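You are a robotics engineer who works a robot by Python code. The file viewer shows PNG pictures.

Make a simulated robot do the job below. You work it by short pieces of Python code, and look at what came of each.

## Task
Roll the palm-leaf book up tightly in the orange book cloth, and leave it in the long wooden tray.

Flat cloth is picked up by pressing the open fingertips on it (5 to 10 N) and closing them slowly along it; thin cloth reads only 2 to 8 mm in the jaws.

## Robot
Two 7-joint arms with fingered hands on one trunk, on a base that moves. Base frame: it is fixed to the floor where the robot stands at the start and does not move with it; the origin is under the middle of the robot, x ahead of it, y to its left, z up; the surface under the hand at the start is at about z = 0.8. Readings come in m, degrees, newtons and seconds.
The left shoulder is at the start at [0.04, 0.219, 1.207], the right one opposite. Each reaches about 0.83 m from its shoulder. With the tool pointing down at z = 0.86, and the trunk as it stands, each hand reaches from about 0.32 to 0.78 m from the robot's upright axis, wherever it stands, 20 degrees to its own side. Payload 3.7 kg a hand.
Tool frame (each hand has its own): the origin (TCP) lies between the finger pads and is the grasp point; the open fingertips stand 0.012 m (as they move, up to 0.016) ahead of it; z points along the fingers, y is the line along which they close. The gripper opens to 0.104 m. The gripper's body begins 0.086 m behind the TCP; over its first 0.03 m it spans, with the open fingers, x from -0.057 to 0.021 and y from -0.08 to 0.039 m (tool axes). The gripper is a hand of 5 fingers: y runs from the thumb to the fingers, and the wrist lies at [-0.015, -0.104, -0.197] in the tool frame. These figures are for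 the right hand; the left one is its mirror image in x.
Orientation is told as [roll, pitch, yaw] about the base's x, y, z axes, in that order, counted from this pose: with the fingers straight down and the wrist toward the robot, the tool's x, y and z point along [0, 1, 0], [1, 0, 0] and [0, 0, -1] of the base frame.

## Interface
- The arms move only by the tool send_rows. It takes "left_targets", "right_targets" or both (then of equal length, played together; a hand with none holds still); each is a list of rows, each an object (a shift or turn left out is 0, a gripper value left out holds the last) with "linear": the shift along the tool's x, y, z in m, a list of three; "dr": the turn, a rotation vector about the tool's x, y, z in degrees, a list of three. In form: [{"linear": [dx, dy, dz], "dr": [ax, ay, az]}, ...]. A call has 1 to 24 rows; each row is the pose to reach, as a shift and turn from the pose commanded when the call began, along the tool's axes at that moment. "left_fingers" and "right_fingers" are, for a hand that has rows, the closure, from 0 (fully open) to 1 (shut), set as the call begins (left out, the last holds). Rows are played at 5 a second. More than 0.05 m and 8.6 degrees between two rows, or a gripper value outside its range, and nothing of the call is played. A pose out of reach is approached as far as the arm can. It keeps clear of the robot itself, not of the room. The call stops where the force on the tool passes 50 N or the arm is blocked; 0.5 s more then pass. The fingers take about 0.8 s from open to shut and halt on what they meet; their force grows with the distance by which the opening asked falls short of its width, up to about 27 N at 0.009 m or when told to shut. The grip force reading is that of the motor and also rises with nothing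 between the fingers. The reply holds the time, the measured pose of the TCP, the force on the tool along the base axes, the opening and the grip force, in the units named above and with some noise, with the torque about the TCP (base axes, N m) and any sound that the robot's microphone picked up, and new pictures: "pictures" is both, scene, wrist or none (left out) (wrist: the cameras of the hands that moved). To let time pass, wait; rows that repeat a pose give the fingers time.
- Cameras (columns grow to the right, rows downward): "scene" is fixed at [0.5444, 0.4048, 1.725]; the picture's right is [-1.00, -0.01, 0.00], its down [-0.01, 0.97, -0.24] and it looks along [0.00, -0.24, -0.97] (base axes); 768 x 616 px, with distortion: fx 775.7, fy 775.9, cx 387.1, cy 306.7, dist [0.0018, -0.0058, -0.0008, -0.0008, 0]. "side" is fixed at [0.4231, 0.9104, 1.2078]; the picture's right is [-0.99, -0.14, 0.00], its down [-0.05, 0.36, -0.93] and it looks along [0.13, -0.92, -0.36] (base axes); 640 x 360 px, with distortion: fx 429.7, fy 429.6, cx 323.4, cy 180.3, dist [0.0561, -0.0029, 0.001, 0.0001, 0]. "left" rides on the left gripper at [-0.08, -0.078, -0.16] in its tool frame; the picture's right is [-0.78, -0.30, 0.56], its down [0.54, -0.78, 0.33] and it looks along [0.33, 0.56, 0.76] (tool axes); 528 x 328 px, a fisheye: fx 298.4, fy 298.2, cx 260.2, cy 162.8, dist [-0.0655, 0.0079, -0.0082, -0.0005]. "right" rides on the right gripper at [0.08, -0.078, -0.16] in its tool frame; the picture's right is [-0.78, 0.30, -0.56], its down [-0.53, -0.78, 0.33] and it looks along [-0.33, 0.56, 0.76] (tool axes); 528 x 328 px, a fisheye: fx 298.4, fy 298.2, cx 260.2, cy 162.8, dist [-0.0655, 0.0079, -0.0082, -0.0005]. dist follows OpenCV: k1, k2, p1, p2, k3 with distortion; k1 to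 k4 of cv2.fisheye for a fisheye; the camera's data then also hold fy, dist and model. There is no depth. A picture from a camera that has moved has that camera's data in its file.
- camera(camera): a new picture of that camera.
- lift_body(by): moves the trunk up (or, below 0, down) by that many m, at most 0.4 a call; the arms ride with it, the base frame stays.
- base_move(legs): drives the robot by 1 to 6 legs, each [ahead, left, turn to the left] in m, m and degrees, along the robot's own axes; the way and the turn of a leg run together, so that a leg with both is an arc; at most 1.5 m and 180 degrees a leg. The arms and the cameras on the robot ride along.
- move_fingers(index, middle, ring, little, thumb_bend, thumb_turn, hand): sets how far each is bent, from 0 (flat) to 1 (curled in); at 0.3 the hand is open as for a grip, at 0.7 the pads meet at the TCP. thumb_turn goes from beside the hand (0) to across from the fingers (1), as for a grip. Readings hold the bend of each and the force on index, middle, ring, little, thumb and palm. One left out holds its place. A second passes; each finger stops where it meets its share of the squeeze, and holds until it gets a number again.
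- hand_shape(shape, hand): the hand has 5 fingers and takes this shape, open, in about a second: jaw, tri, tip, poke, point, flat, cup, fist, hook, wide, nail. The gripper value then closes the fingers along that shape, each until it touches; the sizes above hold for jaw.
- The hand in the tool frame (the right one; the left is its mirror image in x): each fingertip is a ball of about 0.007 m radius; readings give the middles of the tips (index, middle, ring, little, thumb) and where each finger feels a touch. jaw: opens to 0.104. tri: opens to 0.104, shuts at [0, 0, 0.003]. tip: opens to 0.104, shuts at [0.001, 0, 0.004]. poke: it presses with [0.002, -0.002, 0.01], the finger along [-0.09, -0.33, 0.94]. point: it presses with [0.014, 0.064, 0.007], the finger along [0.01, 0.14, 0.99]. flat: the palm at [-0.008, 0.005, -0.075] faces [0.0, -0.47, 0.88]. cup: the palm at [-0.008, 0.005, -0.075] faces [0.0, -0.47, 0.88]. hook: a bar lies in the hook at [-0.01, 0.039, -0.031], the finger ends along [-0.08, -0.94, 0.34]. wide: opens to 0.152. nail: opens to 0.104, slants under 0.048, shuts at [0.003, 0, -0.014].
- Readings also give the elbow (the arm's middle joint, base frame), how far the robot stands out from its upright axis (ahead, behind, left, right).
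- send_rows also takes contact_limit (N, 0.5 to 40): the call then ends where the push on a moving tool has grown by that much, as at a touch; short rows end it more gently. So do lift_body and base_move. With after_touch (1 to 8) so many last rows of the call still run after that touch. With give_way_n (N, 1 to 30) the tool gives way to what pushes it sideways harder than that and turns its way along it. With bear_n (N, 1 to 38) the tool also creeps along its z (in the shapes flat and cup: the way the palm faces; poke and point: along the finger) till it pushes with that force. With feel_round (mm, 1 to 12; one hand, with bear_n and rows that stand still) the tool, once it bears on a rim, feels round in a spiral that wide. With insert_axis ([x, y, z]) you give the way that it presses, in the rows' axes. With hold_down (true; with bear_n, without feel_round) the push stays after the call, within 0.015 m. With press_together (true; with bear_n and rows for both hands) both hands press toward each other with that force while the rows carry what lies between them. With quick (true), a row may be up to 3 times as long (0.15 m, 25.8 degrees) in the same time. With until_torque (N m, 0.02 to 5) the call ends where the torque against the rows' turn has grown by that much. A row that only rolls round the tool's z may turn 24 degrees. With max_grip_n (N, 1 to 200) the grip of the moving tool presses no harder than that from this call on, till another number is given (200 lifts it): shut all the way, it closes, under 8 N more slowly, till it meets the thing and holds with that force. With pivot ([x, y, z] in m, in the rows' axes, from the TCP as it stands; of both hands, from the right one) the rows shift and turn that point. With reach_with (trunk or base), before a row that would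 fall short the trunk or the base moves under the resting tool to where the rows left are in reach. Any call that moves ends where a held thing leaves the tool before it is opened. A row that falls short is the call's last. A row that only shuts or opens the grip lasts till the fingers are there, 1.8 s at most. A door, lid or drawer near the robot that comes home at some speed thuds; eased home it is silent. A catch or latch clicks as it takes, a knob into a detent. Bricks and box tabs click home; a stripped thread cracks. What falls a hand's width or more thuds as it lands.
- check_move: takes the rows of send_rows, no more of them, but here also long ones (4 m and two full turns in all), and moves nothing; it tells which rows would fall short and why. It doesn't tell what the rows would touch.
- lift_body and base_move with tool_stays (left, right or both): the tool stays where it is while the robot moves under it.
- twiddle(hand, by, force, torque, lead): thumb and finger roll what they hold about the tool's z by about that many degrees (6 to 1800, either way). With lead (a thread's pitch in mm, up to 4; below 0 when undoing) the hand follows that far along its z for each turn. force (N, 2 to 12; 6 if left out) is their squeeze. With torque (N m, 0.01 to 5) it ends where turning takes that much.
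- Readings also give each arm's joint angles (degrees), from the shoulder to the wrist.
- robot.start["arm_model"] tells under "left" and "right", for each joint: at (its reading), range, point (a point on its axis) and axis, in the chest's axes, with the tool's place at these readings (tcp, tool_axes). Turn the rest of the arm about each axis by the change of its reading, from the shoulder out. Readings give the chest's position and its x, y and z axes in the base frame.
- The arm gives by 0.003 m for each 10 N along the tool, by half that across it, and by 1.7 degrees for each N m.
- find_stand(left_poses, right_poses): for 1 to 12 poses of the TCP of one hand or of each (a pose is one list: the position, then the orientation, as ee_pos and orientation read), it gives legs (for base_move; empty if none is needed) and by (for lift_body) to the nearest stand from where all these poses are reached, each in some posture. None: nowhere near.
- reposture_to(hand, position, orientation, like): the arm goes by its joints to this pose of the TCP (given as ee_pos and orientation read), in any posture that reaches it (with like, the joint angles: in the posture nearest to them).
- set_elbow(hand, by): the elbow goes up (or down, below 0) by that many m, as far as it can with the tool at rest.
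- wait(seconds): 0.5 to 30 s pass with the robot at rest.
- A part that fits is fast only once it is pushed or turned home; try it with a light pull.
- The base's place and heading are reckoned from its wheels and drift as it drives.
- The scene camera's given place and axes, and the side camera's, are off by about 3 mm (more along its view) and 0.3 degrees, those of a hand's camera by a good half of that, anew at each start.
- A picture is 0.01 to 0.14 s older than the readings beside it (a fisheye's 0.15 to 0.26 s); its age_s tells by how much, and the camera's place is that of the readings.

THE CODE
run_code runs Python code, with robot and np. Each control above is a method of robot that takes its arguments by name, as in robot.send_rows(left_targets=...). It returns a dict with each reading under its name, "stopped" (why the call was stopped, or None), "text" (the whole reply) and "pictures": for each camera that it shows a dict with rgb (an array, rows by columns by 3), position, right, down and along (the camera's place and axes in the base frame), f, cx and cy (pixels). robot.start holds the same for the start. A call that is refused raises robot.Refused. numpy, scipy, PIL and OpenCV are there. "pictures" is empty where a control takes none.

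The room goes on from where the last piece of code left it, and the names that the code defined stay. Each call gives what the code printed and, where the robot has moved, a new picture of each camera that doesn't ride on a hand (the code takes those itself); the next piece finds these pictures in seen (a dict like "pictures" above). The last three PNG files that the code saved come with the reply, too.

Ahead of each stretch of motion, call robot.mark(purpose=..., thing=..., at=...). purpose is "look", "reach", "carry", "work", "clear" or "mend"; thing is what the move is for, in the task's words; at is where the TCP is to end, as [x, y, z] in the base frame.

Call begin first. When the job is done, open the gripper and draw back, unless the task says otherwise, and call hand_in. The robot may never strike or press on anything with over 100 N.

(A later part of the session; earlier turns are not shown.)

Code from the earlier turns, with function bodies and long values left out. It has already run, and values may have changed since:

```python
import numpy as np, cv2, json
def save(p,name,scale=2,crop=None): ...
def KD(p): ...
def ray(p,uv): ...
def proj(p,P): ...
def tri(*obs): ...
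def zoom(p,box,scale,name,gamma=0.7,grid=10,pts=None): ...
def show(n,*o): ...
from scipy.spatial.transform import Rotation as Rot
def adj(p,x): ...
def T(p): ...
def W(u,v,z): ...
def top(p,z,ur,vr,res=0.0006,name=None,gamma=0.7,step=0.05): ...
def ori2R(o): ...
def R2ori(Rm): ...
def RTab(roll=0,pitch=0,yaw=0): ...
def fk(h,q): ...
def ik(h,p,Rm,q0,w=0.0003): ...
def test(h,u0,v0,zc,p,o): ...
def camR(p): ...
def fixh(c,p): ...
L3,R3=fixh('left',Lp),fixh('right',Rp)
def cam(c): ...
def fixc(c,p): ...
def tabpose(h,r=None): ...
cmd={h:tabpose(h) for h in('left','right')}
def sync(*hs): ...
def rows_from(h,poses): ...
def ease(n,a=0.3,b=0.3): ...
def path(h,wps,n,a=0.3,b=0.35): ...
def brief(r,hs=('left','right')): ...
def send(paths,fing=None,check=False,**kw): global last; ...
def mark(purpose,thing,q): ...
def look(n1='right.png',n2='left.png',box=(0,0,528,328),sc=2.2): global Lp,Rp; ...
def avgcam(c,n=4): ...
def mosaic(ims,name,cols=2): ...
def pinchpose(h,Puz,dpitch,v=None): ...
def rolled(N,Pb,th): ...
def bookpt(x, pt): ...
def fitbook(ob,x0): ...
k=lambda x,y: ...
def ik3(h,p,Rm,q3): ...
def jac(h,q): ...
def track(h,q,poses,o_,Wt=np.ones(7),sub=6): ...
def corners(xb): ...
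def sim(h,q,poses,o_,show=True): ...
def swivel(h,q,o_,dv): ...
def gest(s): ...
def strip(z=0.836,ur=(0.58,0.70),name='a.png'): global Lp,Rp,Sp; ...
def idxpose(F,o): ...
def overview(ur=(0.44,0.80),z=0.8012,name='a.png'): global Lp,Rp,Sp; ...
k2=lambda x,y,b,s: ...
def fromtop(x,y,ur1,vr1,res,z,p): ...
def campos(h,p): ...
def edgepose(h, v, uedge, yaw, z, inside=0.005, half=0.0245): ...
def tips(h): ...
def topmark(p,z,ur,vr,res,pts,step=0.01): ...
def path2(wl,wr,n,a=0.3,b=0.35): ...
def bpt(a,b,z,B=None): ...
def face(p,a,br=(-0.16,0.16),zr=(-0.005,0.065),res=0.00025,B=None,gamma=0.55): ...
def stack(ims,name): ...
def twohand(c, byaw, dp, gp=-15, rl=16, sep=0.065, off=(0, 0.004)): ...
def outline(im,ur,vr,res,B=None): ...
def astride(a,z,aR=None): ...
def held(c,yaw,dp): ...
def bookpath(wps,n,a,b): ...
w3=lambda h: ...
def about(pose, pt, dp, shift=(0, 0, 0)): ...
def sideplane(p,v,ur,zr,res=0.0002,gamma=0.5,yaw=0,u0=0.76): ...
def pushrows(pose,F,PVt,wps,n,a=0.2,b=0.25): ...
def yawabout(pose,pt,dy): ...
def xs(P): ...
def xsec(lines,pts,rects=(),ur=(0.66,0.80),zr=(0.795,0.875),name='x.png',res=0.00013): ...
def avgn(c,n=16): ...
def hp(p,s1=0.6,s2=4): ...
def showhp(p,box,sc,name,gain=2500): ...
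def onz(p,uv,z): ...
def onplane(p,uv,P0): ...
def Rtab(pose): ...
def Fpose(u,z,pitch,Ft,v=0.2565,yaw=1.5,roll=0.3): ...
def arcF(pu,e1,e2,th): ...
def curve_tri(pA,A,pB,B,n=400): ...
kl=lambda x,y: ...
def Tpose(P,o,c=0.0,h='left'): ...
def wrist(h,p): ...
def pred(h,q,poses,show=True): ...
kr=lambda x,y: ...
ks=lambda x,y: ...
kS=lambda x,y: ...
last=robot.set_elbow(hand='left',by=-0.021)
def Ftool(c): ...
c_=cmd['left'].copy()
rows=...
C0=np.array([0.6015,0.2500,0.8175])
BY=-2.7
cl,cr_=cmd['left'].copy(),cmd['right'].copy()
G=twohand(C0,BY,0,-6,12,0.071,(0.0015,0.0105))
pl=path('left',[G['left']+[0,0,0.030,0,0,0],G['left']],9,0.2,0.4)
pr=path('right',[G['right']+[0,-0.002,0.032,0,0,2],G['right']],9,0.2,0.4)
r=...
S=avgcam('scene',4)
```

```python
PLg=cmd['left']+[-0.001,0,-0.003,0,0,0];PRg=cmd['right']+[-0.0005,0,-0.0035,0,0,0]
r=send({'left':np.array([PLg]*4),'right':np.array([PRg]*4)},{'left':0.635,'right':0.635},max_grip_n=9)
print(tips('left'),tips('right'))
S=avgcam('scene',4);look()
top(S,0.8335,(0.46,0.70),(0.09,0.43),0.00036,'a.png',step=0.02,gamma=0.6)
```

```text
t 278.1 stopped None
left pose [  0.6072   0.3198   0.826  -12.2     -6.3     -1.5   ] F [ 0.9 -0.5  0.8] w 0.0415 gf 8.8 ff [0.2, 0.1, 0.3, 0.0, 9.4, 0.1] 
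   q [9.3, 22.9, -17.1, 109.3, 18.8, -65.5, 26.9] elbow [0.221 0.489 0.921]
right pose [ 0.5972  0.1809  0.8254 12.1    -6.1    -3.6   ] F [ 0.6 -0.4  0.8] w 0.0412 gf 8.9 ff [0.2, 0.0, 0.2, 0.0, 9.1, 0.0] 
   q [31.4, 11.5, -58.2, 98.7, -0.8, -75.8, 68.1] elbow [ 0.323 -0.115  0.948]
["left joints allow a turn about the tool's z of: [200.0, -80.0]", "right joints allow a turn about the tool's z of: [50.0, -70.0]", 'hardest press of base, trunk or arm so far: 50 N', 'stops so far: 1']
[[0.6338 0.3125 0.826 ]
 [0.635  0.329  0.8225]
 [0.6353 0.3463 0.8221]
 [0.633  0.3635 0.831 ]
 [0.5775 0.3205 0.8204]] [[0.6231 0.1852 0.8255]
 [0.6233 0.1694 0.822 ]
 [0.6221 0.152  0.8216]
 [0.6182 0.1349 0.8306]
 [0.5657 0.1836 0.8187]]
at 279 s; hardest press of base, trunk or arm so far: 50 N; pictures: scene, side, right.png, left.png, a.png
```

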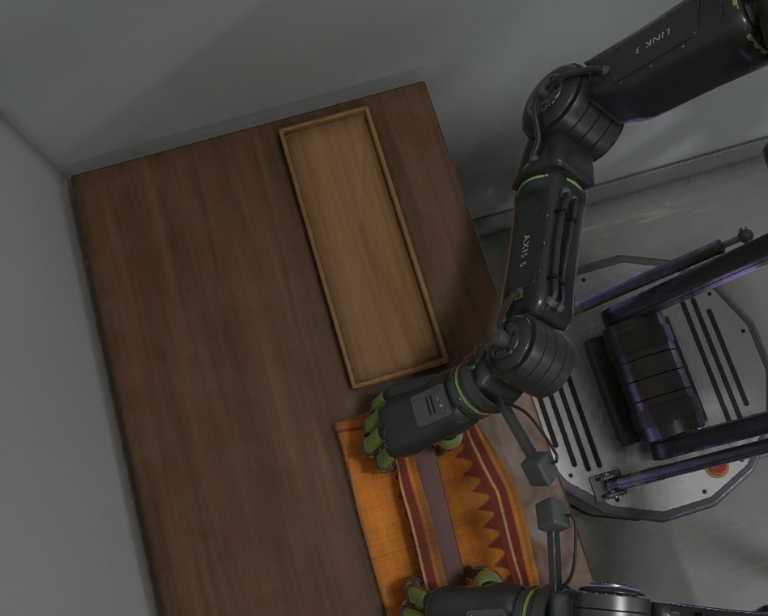

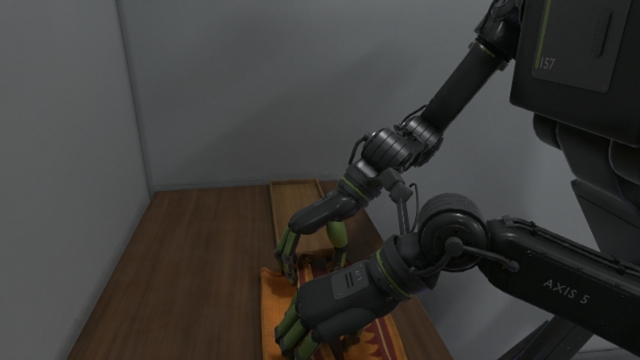

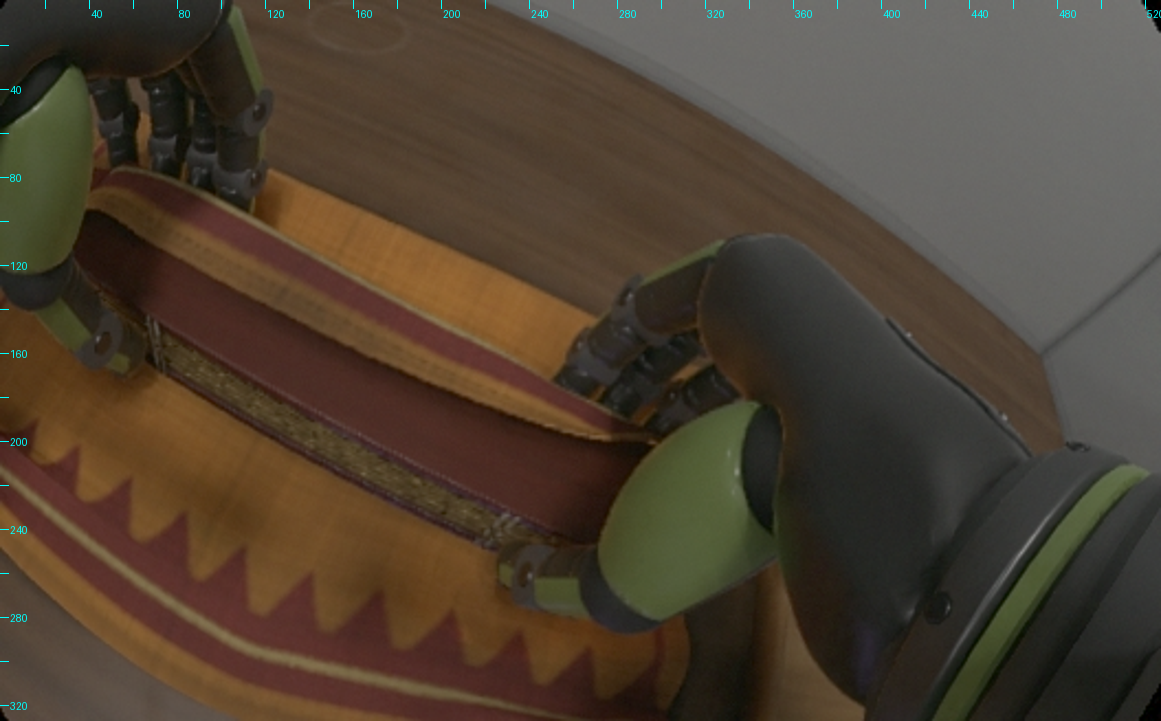

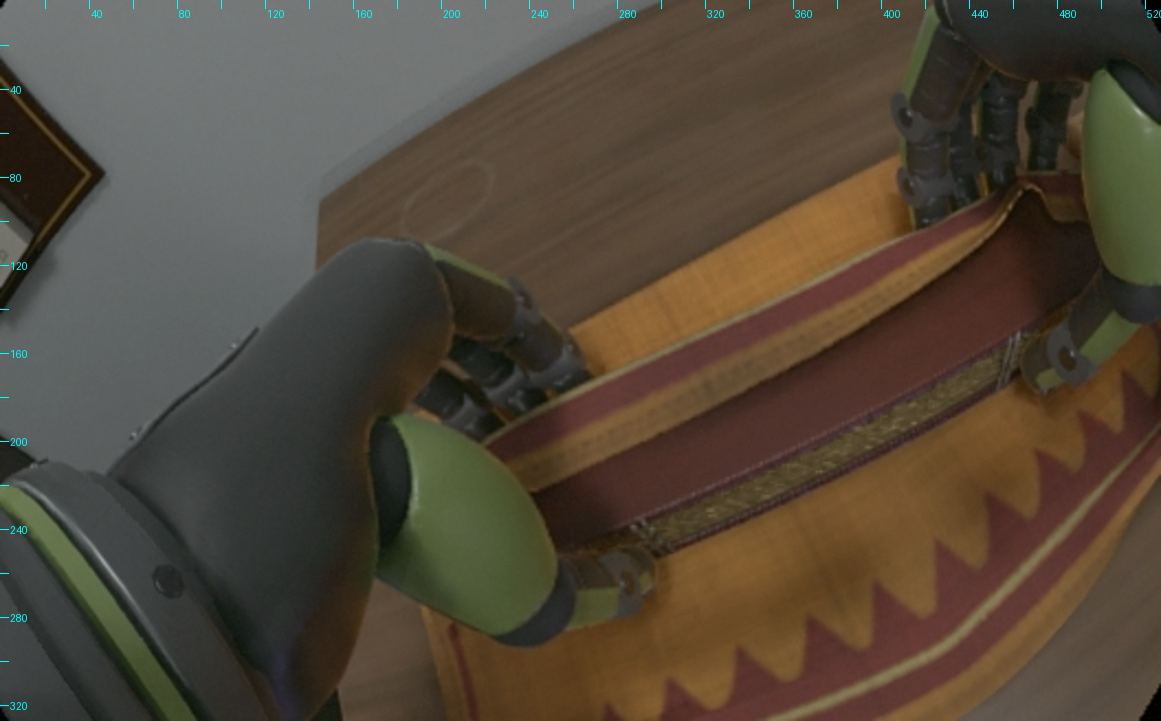

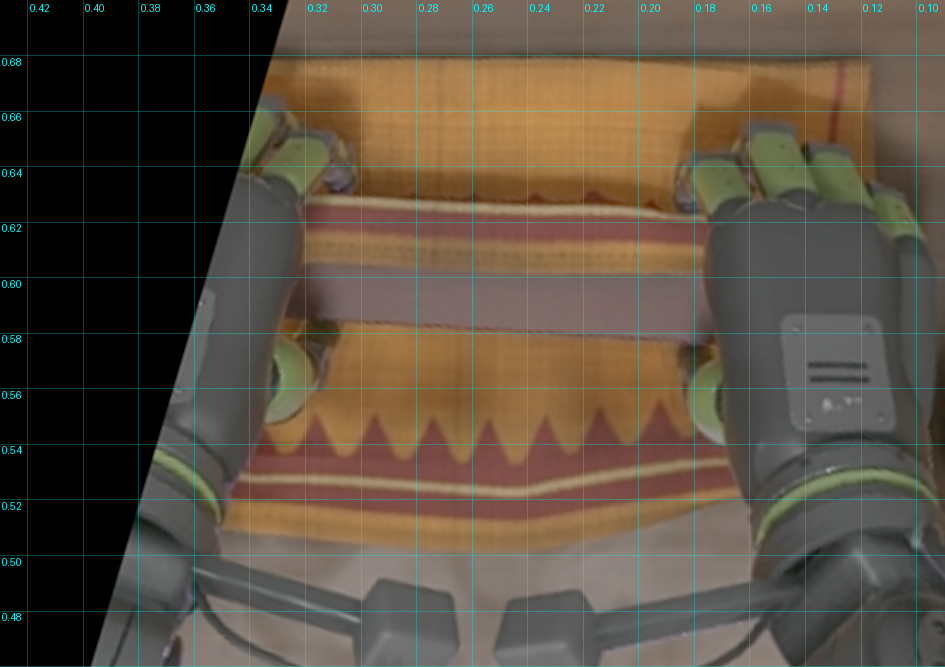

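```python
sync('left','right')
Cb=np.array([0.6015,0.2505,0.8175]);Rb0=Rot.from_euler('Z',-2.9,degrees=True).as_matrix()
REL={h:(Rb0.T@(cmd[h][:3]-Cb),Rb0.T@ori2R(cmd[h][3:])) for h in ('left','right')}
wps=[[*(Cb+[du/1000,dv/1000,dz/1000]),y,0] for du,dv,dz,y in ((0,0,0,-2.9),(12,0,35,-2.5),(45,0,80,-1.5),(85,0,64,-0.7),(109,0,24,-0.5),(118,0,8,-0.5))]
P2,Q=bookpath(wps,20,0.25,0.3)
pred('left',np.array(last['left_joint angles']),P2['left'][[6,10,19]]);pred('right',np.array(last['right_joint angles']),P2['right'][[6,10,19]])
mark('work','palm-leaf book in the orange book cloth',P2['left'][-1])
r=send(P2)
zoom(cam('side'),(140,200,400,360),4.5,'c.png',0.5)
look()
```

```text
l [  0.632   0.32    0.888 -12.2    -6.3    -0.659] q [ 19.  22. -17. 110.  22. -75.  28.] el [0.266 0.484 0.937] wr [0.508 0.378 1.065] cam [0.535 0.277 1.052]
l [  0.673   0.32    0.9   -12.2    -6.3     0.411] q [ 26.  20. -18. 101.  22. -75.  26.] el [0.301 0.472 0.95 ] wr [0.548 0.375 1.077] cam [0.576 0.275 1.063]
l [  0.722   0.32    0.834 -12.2    -6.3     0.9  ] q [ 29.  16. -20.  82.  21. -60.  22.] el [0.319 0.451 0.953] wr [0.597 0.374 1.011] cam [0.626 0.274 0.998]
r [ 0.624  0.181  0.888 12.1   -6.1   -2.759] q [ 38.  10. -55. 100.   5. -82.  64.] el [ 0.357 -0.108  0.969] wr [0.498 0.131 1.065] cam [0.53  0.23  1.052]
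r [ 0.667  0.181  0.899 12.1   -6.1   -1.689] q [ 43.   8. -52.  91.  10. -78.  60.] el [ 0.378 -0.099  0.988] wr [0.542 0.128 1.076] cam [0.573 0.228 1.063]
r [ 0.718  0.181  0.833 12.1   -6.1   -1.2  ] q [ 45.   5. -53.  70.  10. -61.  57.] el [ 0.384 -0.078  0.992] wr [0.593 0.127 1.011] cam [0.623 0.227 0.997]
t 283.1 stopped None
left pose [  0.7212   0.3202   0.8334 -12.      -6.2      0.9   ] F [ 0.2  0.  -1.1] w 0.0407 gf 9.5 ff [0.3, 0.2, 0.2, 0.1, 9.3, 0.0] 
   q [28.6, 16.5, -19.4, 84.0, 19.9, -61.6, 22.8] elbow [0.318 0.452 0.948]
right pose [ 0.7195  0.1787  0.8333 12.1    -6.1    -1.7   ] F [-0.4 -0.7 -1. ] w 0.0404 gf 7.6 ff [0.1, 0.0, 0.1, 0.0, 9.4, 0.1] 
   q [44.6, 4.3, -53.0, 71.0, 9.7, -61.2, 57.2] elbow [ 0.382 -0.08   0.992]
["left joints allow a turn about the tool's z of: [90.0, -110.0]", "right joints allow a turn about the tool's z of: [60.0, -90.0]", 'hardest press of base, trunk or arm so far: 50 N', 'stops so far: 1']
at 285 s; hardest press of base, trunk or arm so far: 50 N; pictures: scene, side, c.png, right.png, left.png
```

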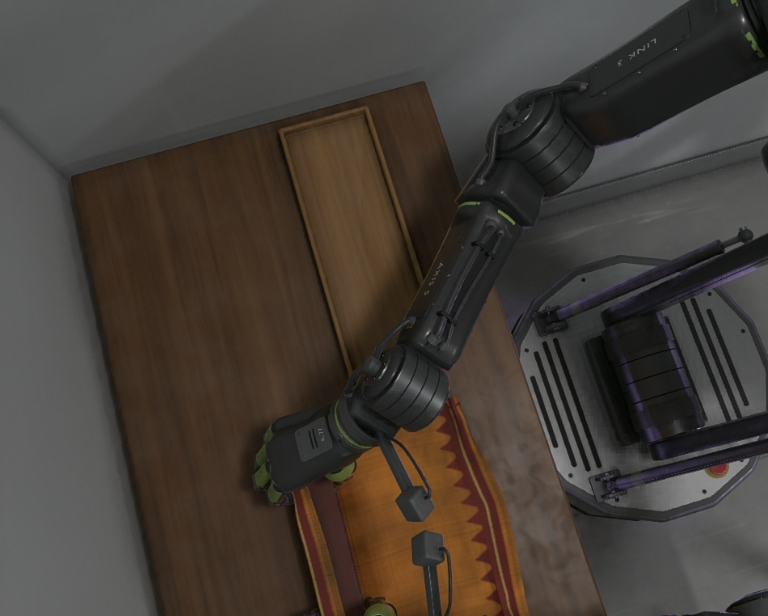

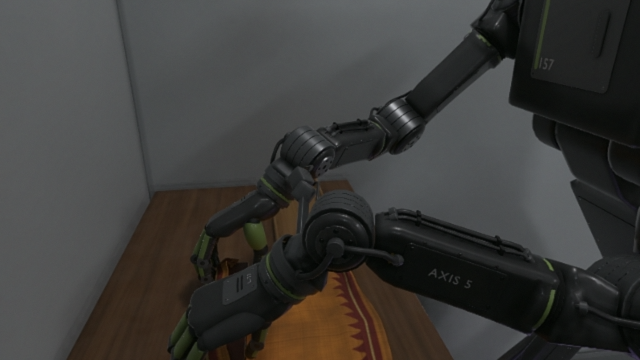

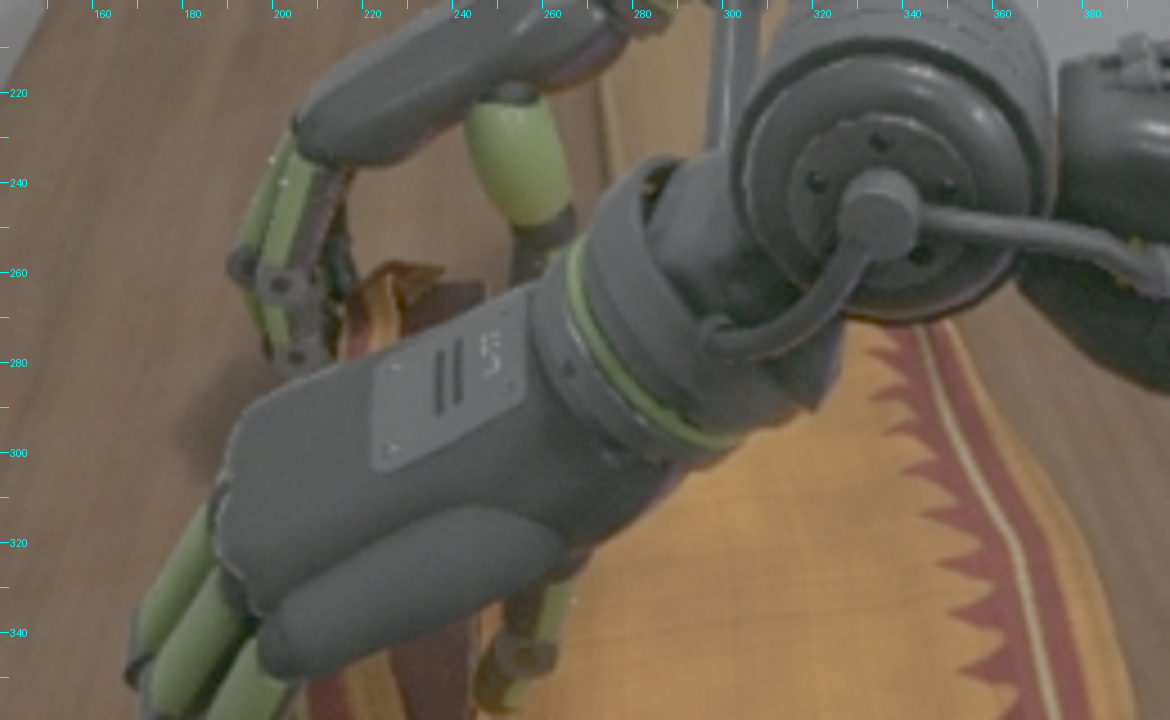

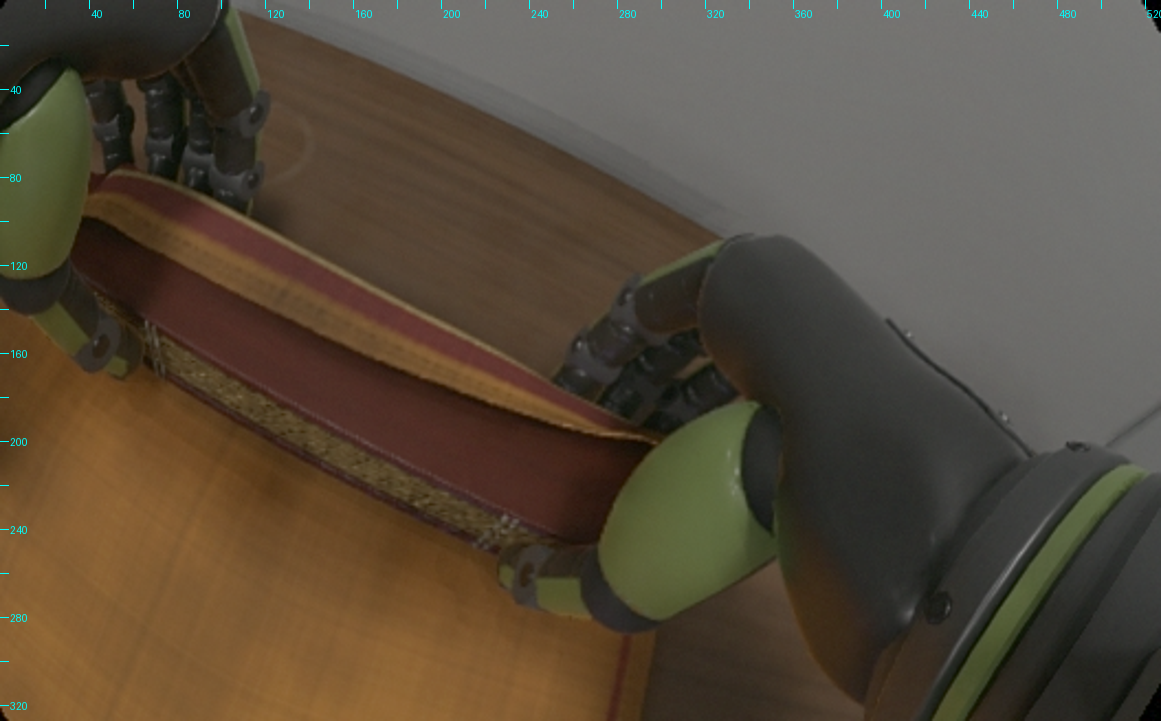

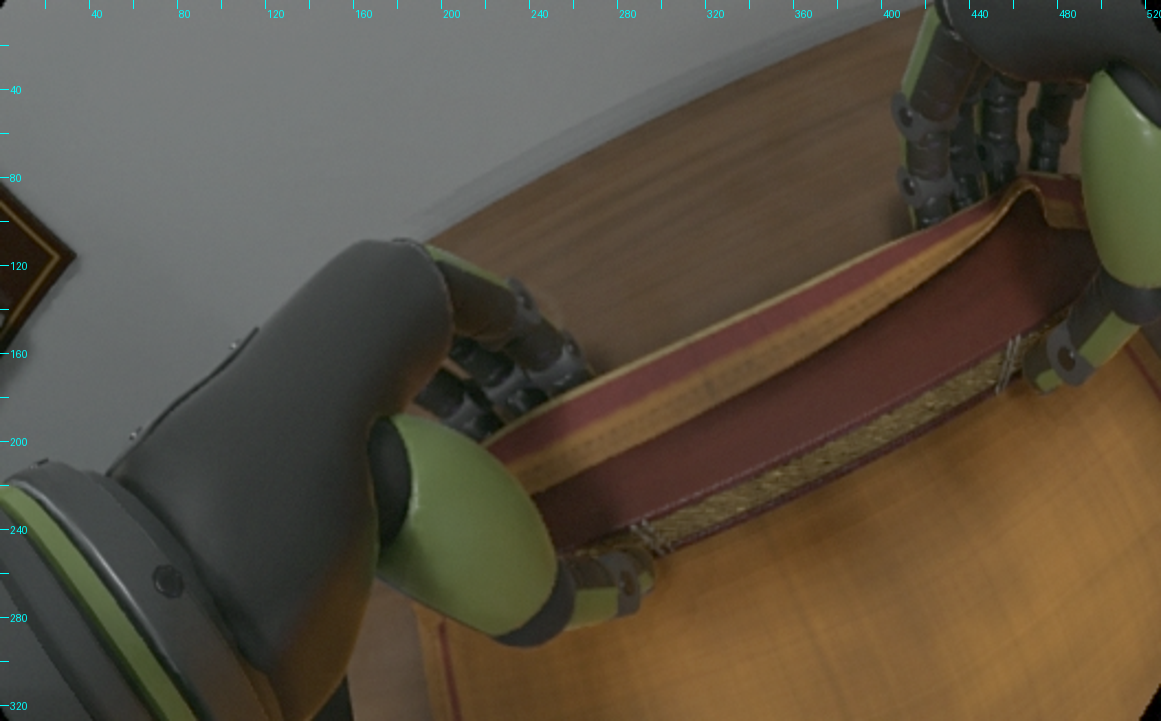

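```python
wps=[[*(Cb+[du/1000,dv/1000,dz/1000]),y,0] for du,dv,dz,y in ((118,0,8,-0.5),(123,0,2.5,-0.5),(127,0,0.0,-0.5))]
P2,Q=bookpath(wps,5,0.25,0.4)
r=send({h:np.vstack([P2[h],P2[h][-1:]]) for h in P2})
S=avgcam('scene',4)
top(S,0.8015,(0.46,0.80),(0.09,0.43),0.00036,'a.png',step=0.02,gamma=0.6)
```

```text
t 286.4 stopped None
left pose [  0.7309   0.3201   0.825  -11.9     -6.2      1.1   ] F [-0.4  0.7  1.9] w 0.041 gf 8.5 ff [0.3, 0.1, 0.3, 0.2, 9.9, 0.0] 
   q [29.8, 15.9, -19.6, 80.4, 20.1, -59.6, 21.9] elbow [0.326 0.449 0.951]
right pose [ 0.7287  0.1793  0.8269 12.1    -6.1    -1.6   ] F [-1.  -1.3  2.9] w 0.0404 gf 8.7 ff [0.1, 0.0, 0.1, 0.0, 9.4, 0.0] 
   q [45.5, 3.3, -52.8, 67.2, 10.2, -58.6, 56.3] elbow [ 0.384 -0.074  0.993]
["left joints allow a turn about the tool's z of: [80.0, -110.0]", "right joints allow a turn about the tool's z of: [60.0, -80.0]", 'hardest press of base, trunk or arm so far: 50 N', 'stops so far: 1']
at 287 s; hardest press of base, trunk or arm so far: 50 N; pictures: scene, side, a.png
```

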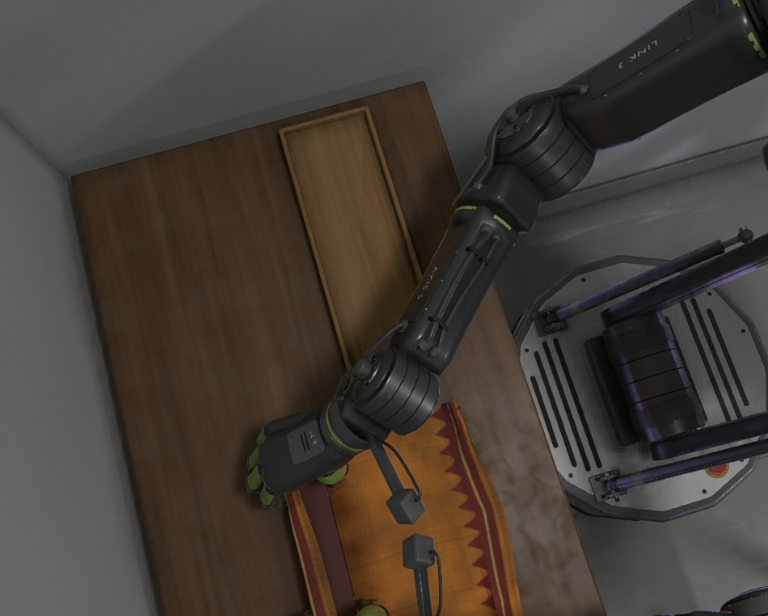

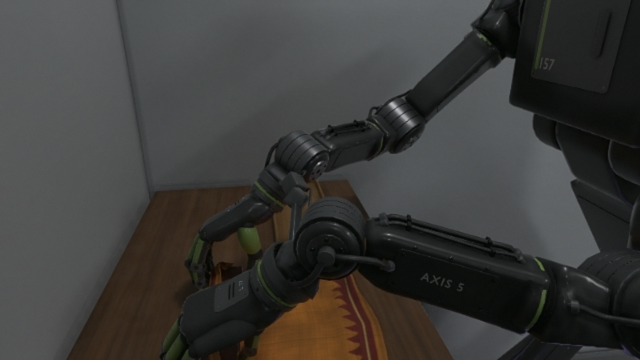

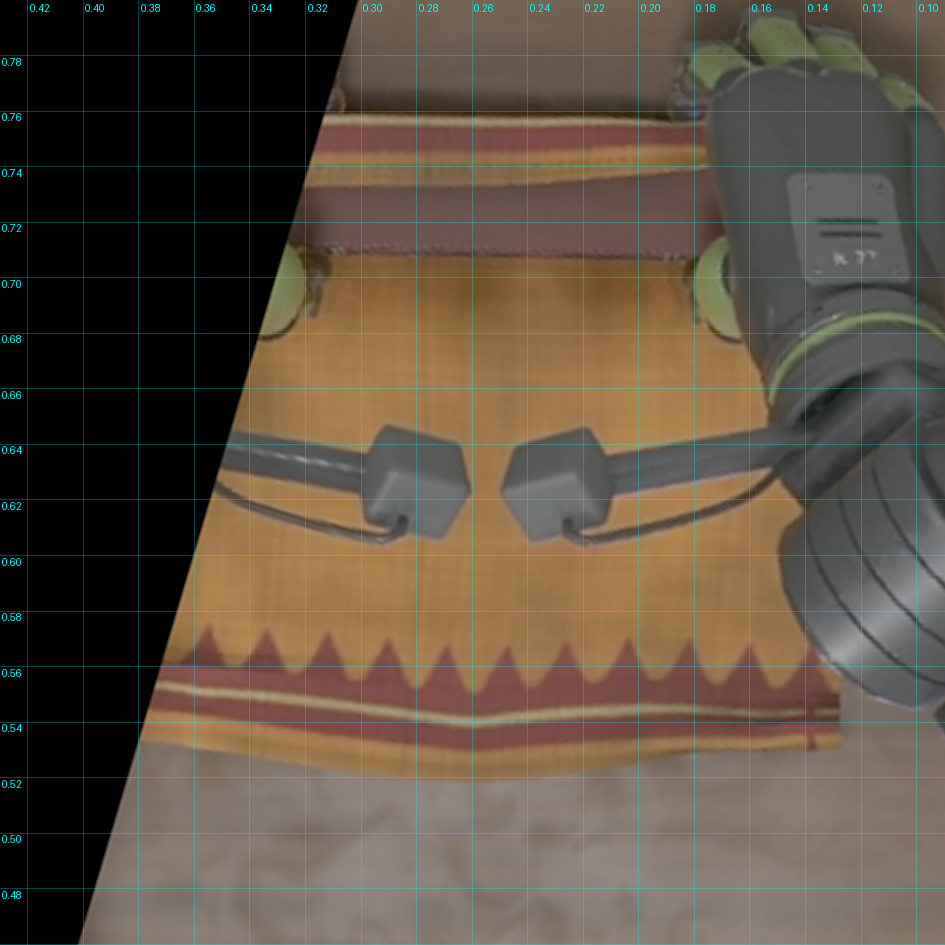

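```python
Lp=avgcam('left');Rp=avgcam('right');Sd=avgcam('side')
ur,vr=(0.62,0.78),(0.08,0.45)
stack([top(p,0.8015,ur,vr,0.00033,None,step=0.02,gamma=0.6) for p in (Lp,Rp)],'b.png')
top(S,0.8003,(0.42,0.56),(0.06,0.44),0.00033,'a.png',step=0.01,gamma=0.6)
```

```text
at 287 s; hardest press of base, trunk or arm so far: 50 N; pictures: b.png, a.png
```

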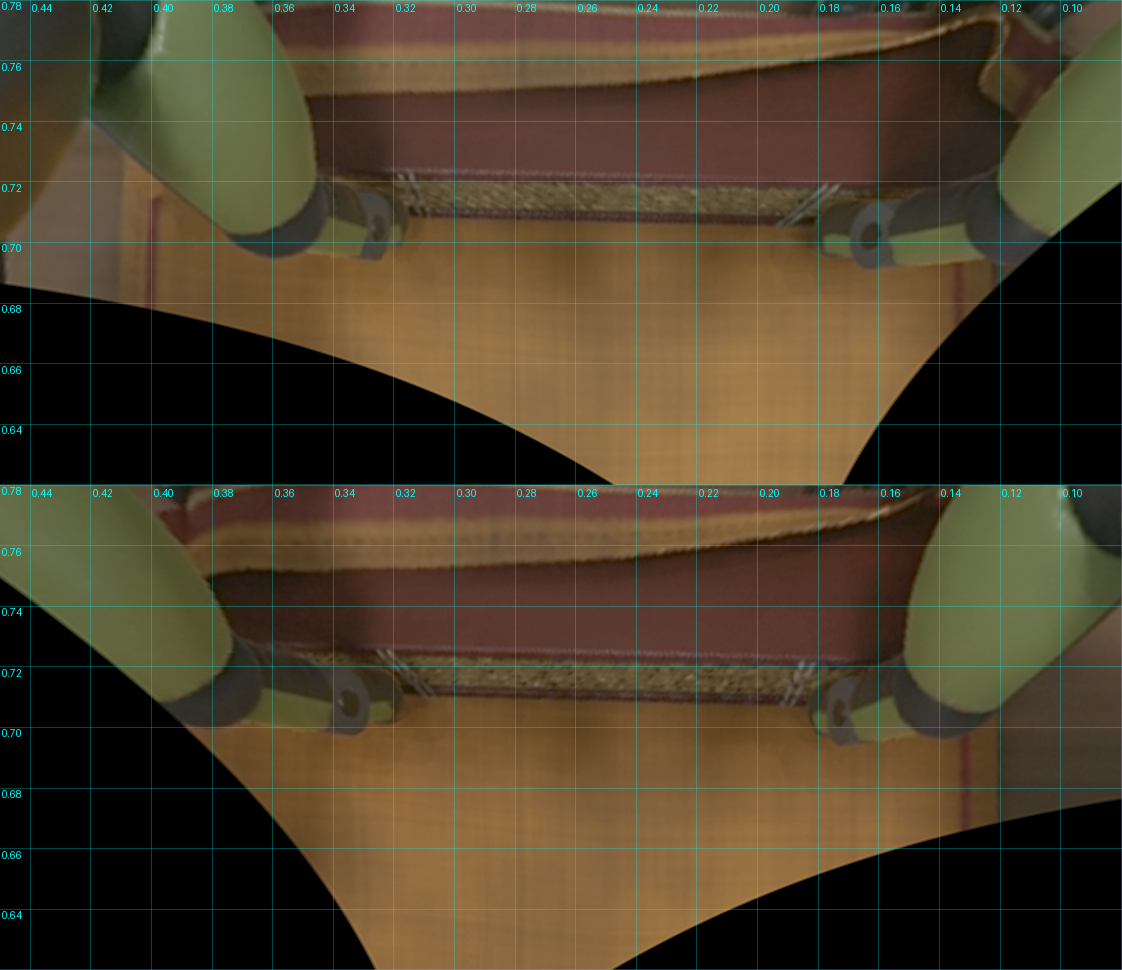

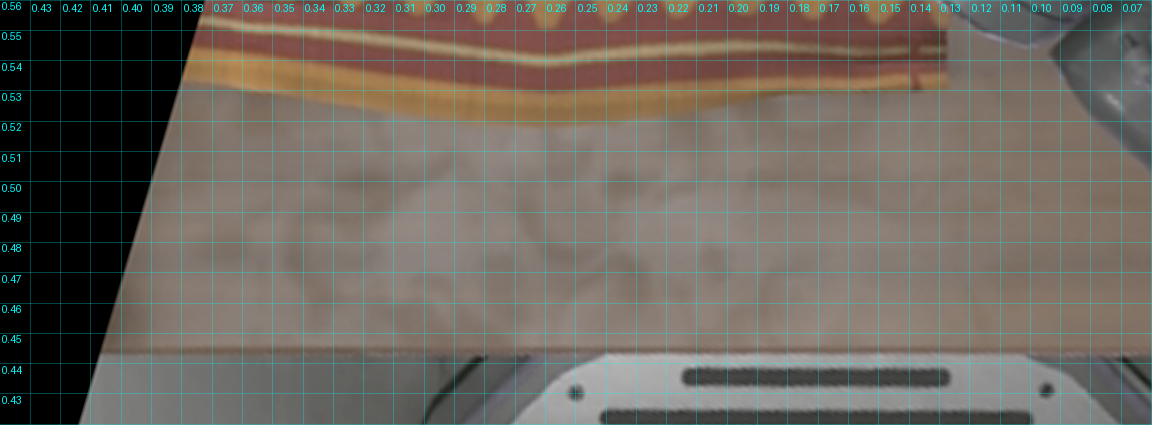

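```python
zoom(L3,(0,0,528,328),2.3,'a.png',0.45);print(T(L3['position']))
top(L3,0.0,(-0.4,1.1),(0.1,1.5),0.0016,'b.png',step=0.1,gamma=0.45)
```

```text
[0.4309 0.5484 1.2855]
at 287 s; hardest press of base, trunk or arm so far: 50 N; pictures: a.png, b.png
```

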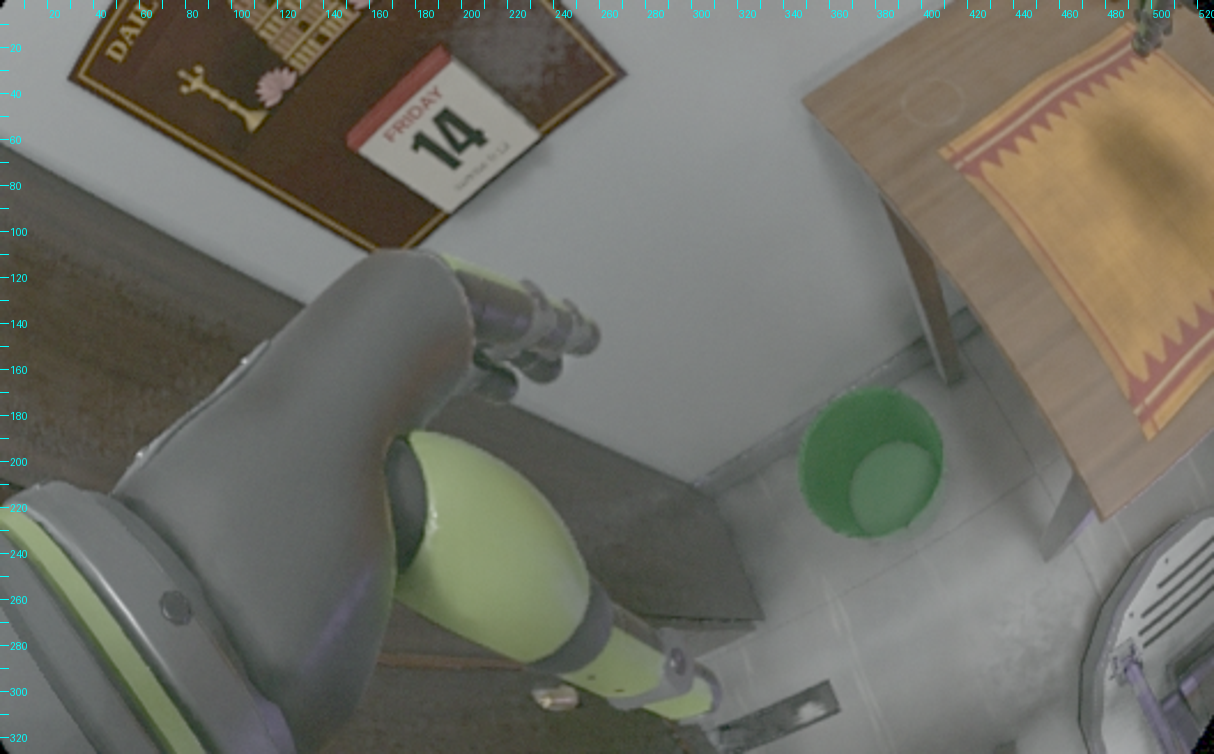

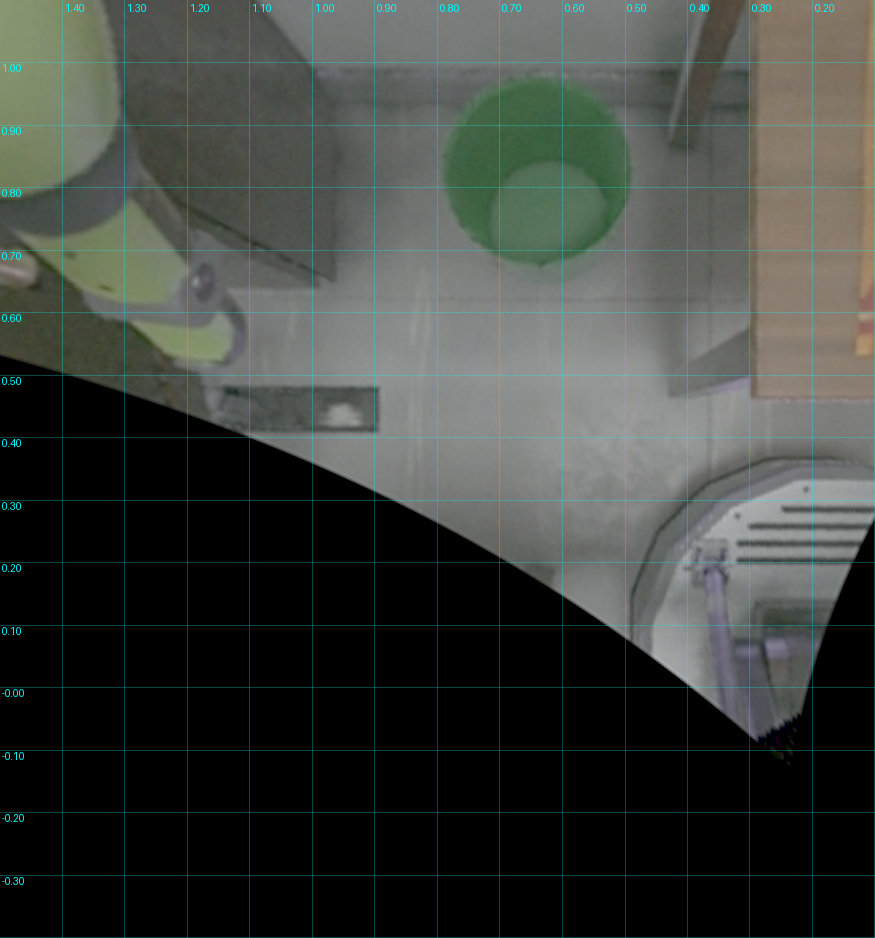

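```python
sync('left','right');cl,cr_=cmd['left'].copy(),cmd['right'].copy()
mark('clear','palm-leaf book in the orange book cloth',cl+[-0.02,0,0.04,0,0,0])
D_=np.array([[0,0,0,0,0,0],[0.001,0,0.001,0,0,0],[0.002,0,0.008,0,0,0],[0.002,0,0.02,0,0,0],[-0.004,0,0.033,0,-1,0],[-0.016,0,0.041,0,-2,0],[-0.028,0,0.043,0,-3,0]])
r=send({'left':cl+D_,'right':cr_+D_},{'left':0.48,'right':0.48})
zoom(cam('side'),(140,200,400,360),4.5,'c.png',0.5)
look()
```

```text
t 289.2 stopped None
left pose [  0.703    0.3196   0.8679 -12.2     -9.1      1.2   ] F [-0.1 -1.   0.5] w 0.0544 gf 0.0 ff [0.0, 0.0, 0.0, 0.0, 0.1, 0.0] 
   q [25.7, 18.4, -18.0, 94.4, 19.1, -65.7, 25.1] elbow [0.306 0.461 0.942]
right pose [ 0.7013  0.1801  0.8679 12.3    -8.6    -1.9   ] F [-0.2  0.6 -0.1] w 0.0542 gf 0.0 ff [0.0, 0.0, 0.0, 0.1, 0.0, 0.0] 
   q [43.7, 7.2, -53.6, 81.9, 7.7, -67.3, 59.8] elbow [ 0.375 -0.094  0.988]
["left joints allow a turn about the tool's z of: [120.0, -140.0]", "right joints allow a turn about the tool's z of: [70.0, -110.0]", 'hardest press of base, trunk or arm so far: 50 N', 'stops so far: 1']
at 289 s; hardest press of base, trunk or arm so far: 50 N; pictures: scene, side, c.png, right.png, left.png
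```

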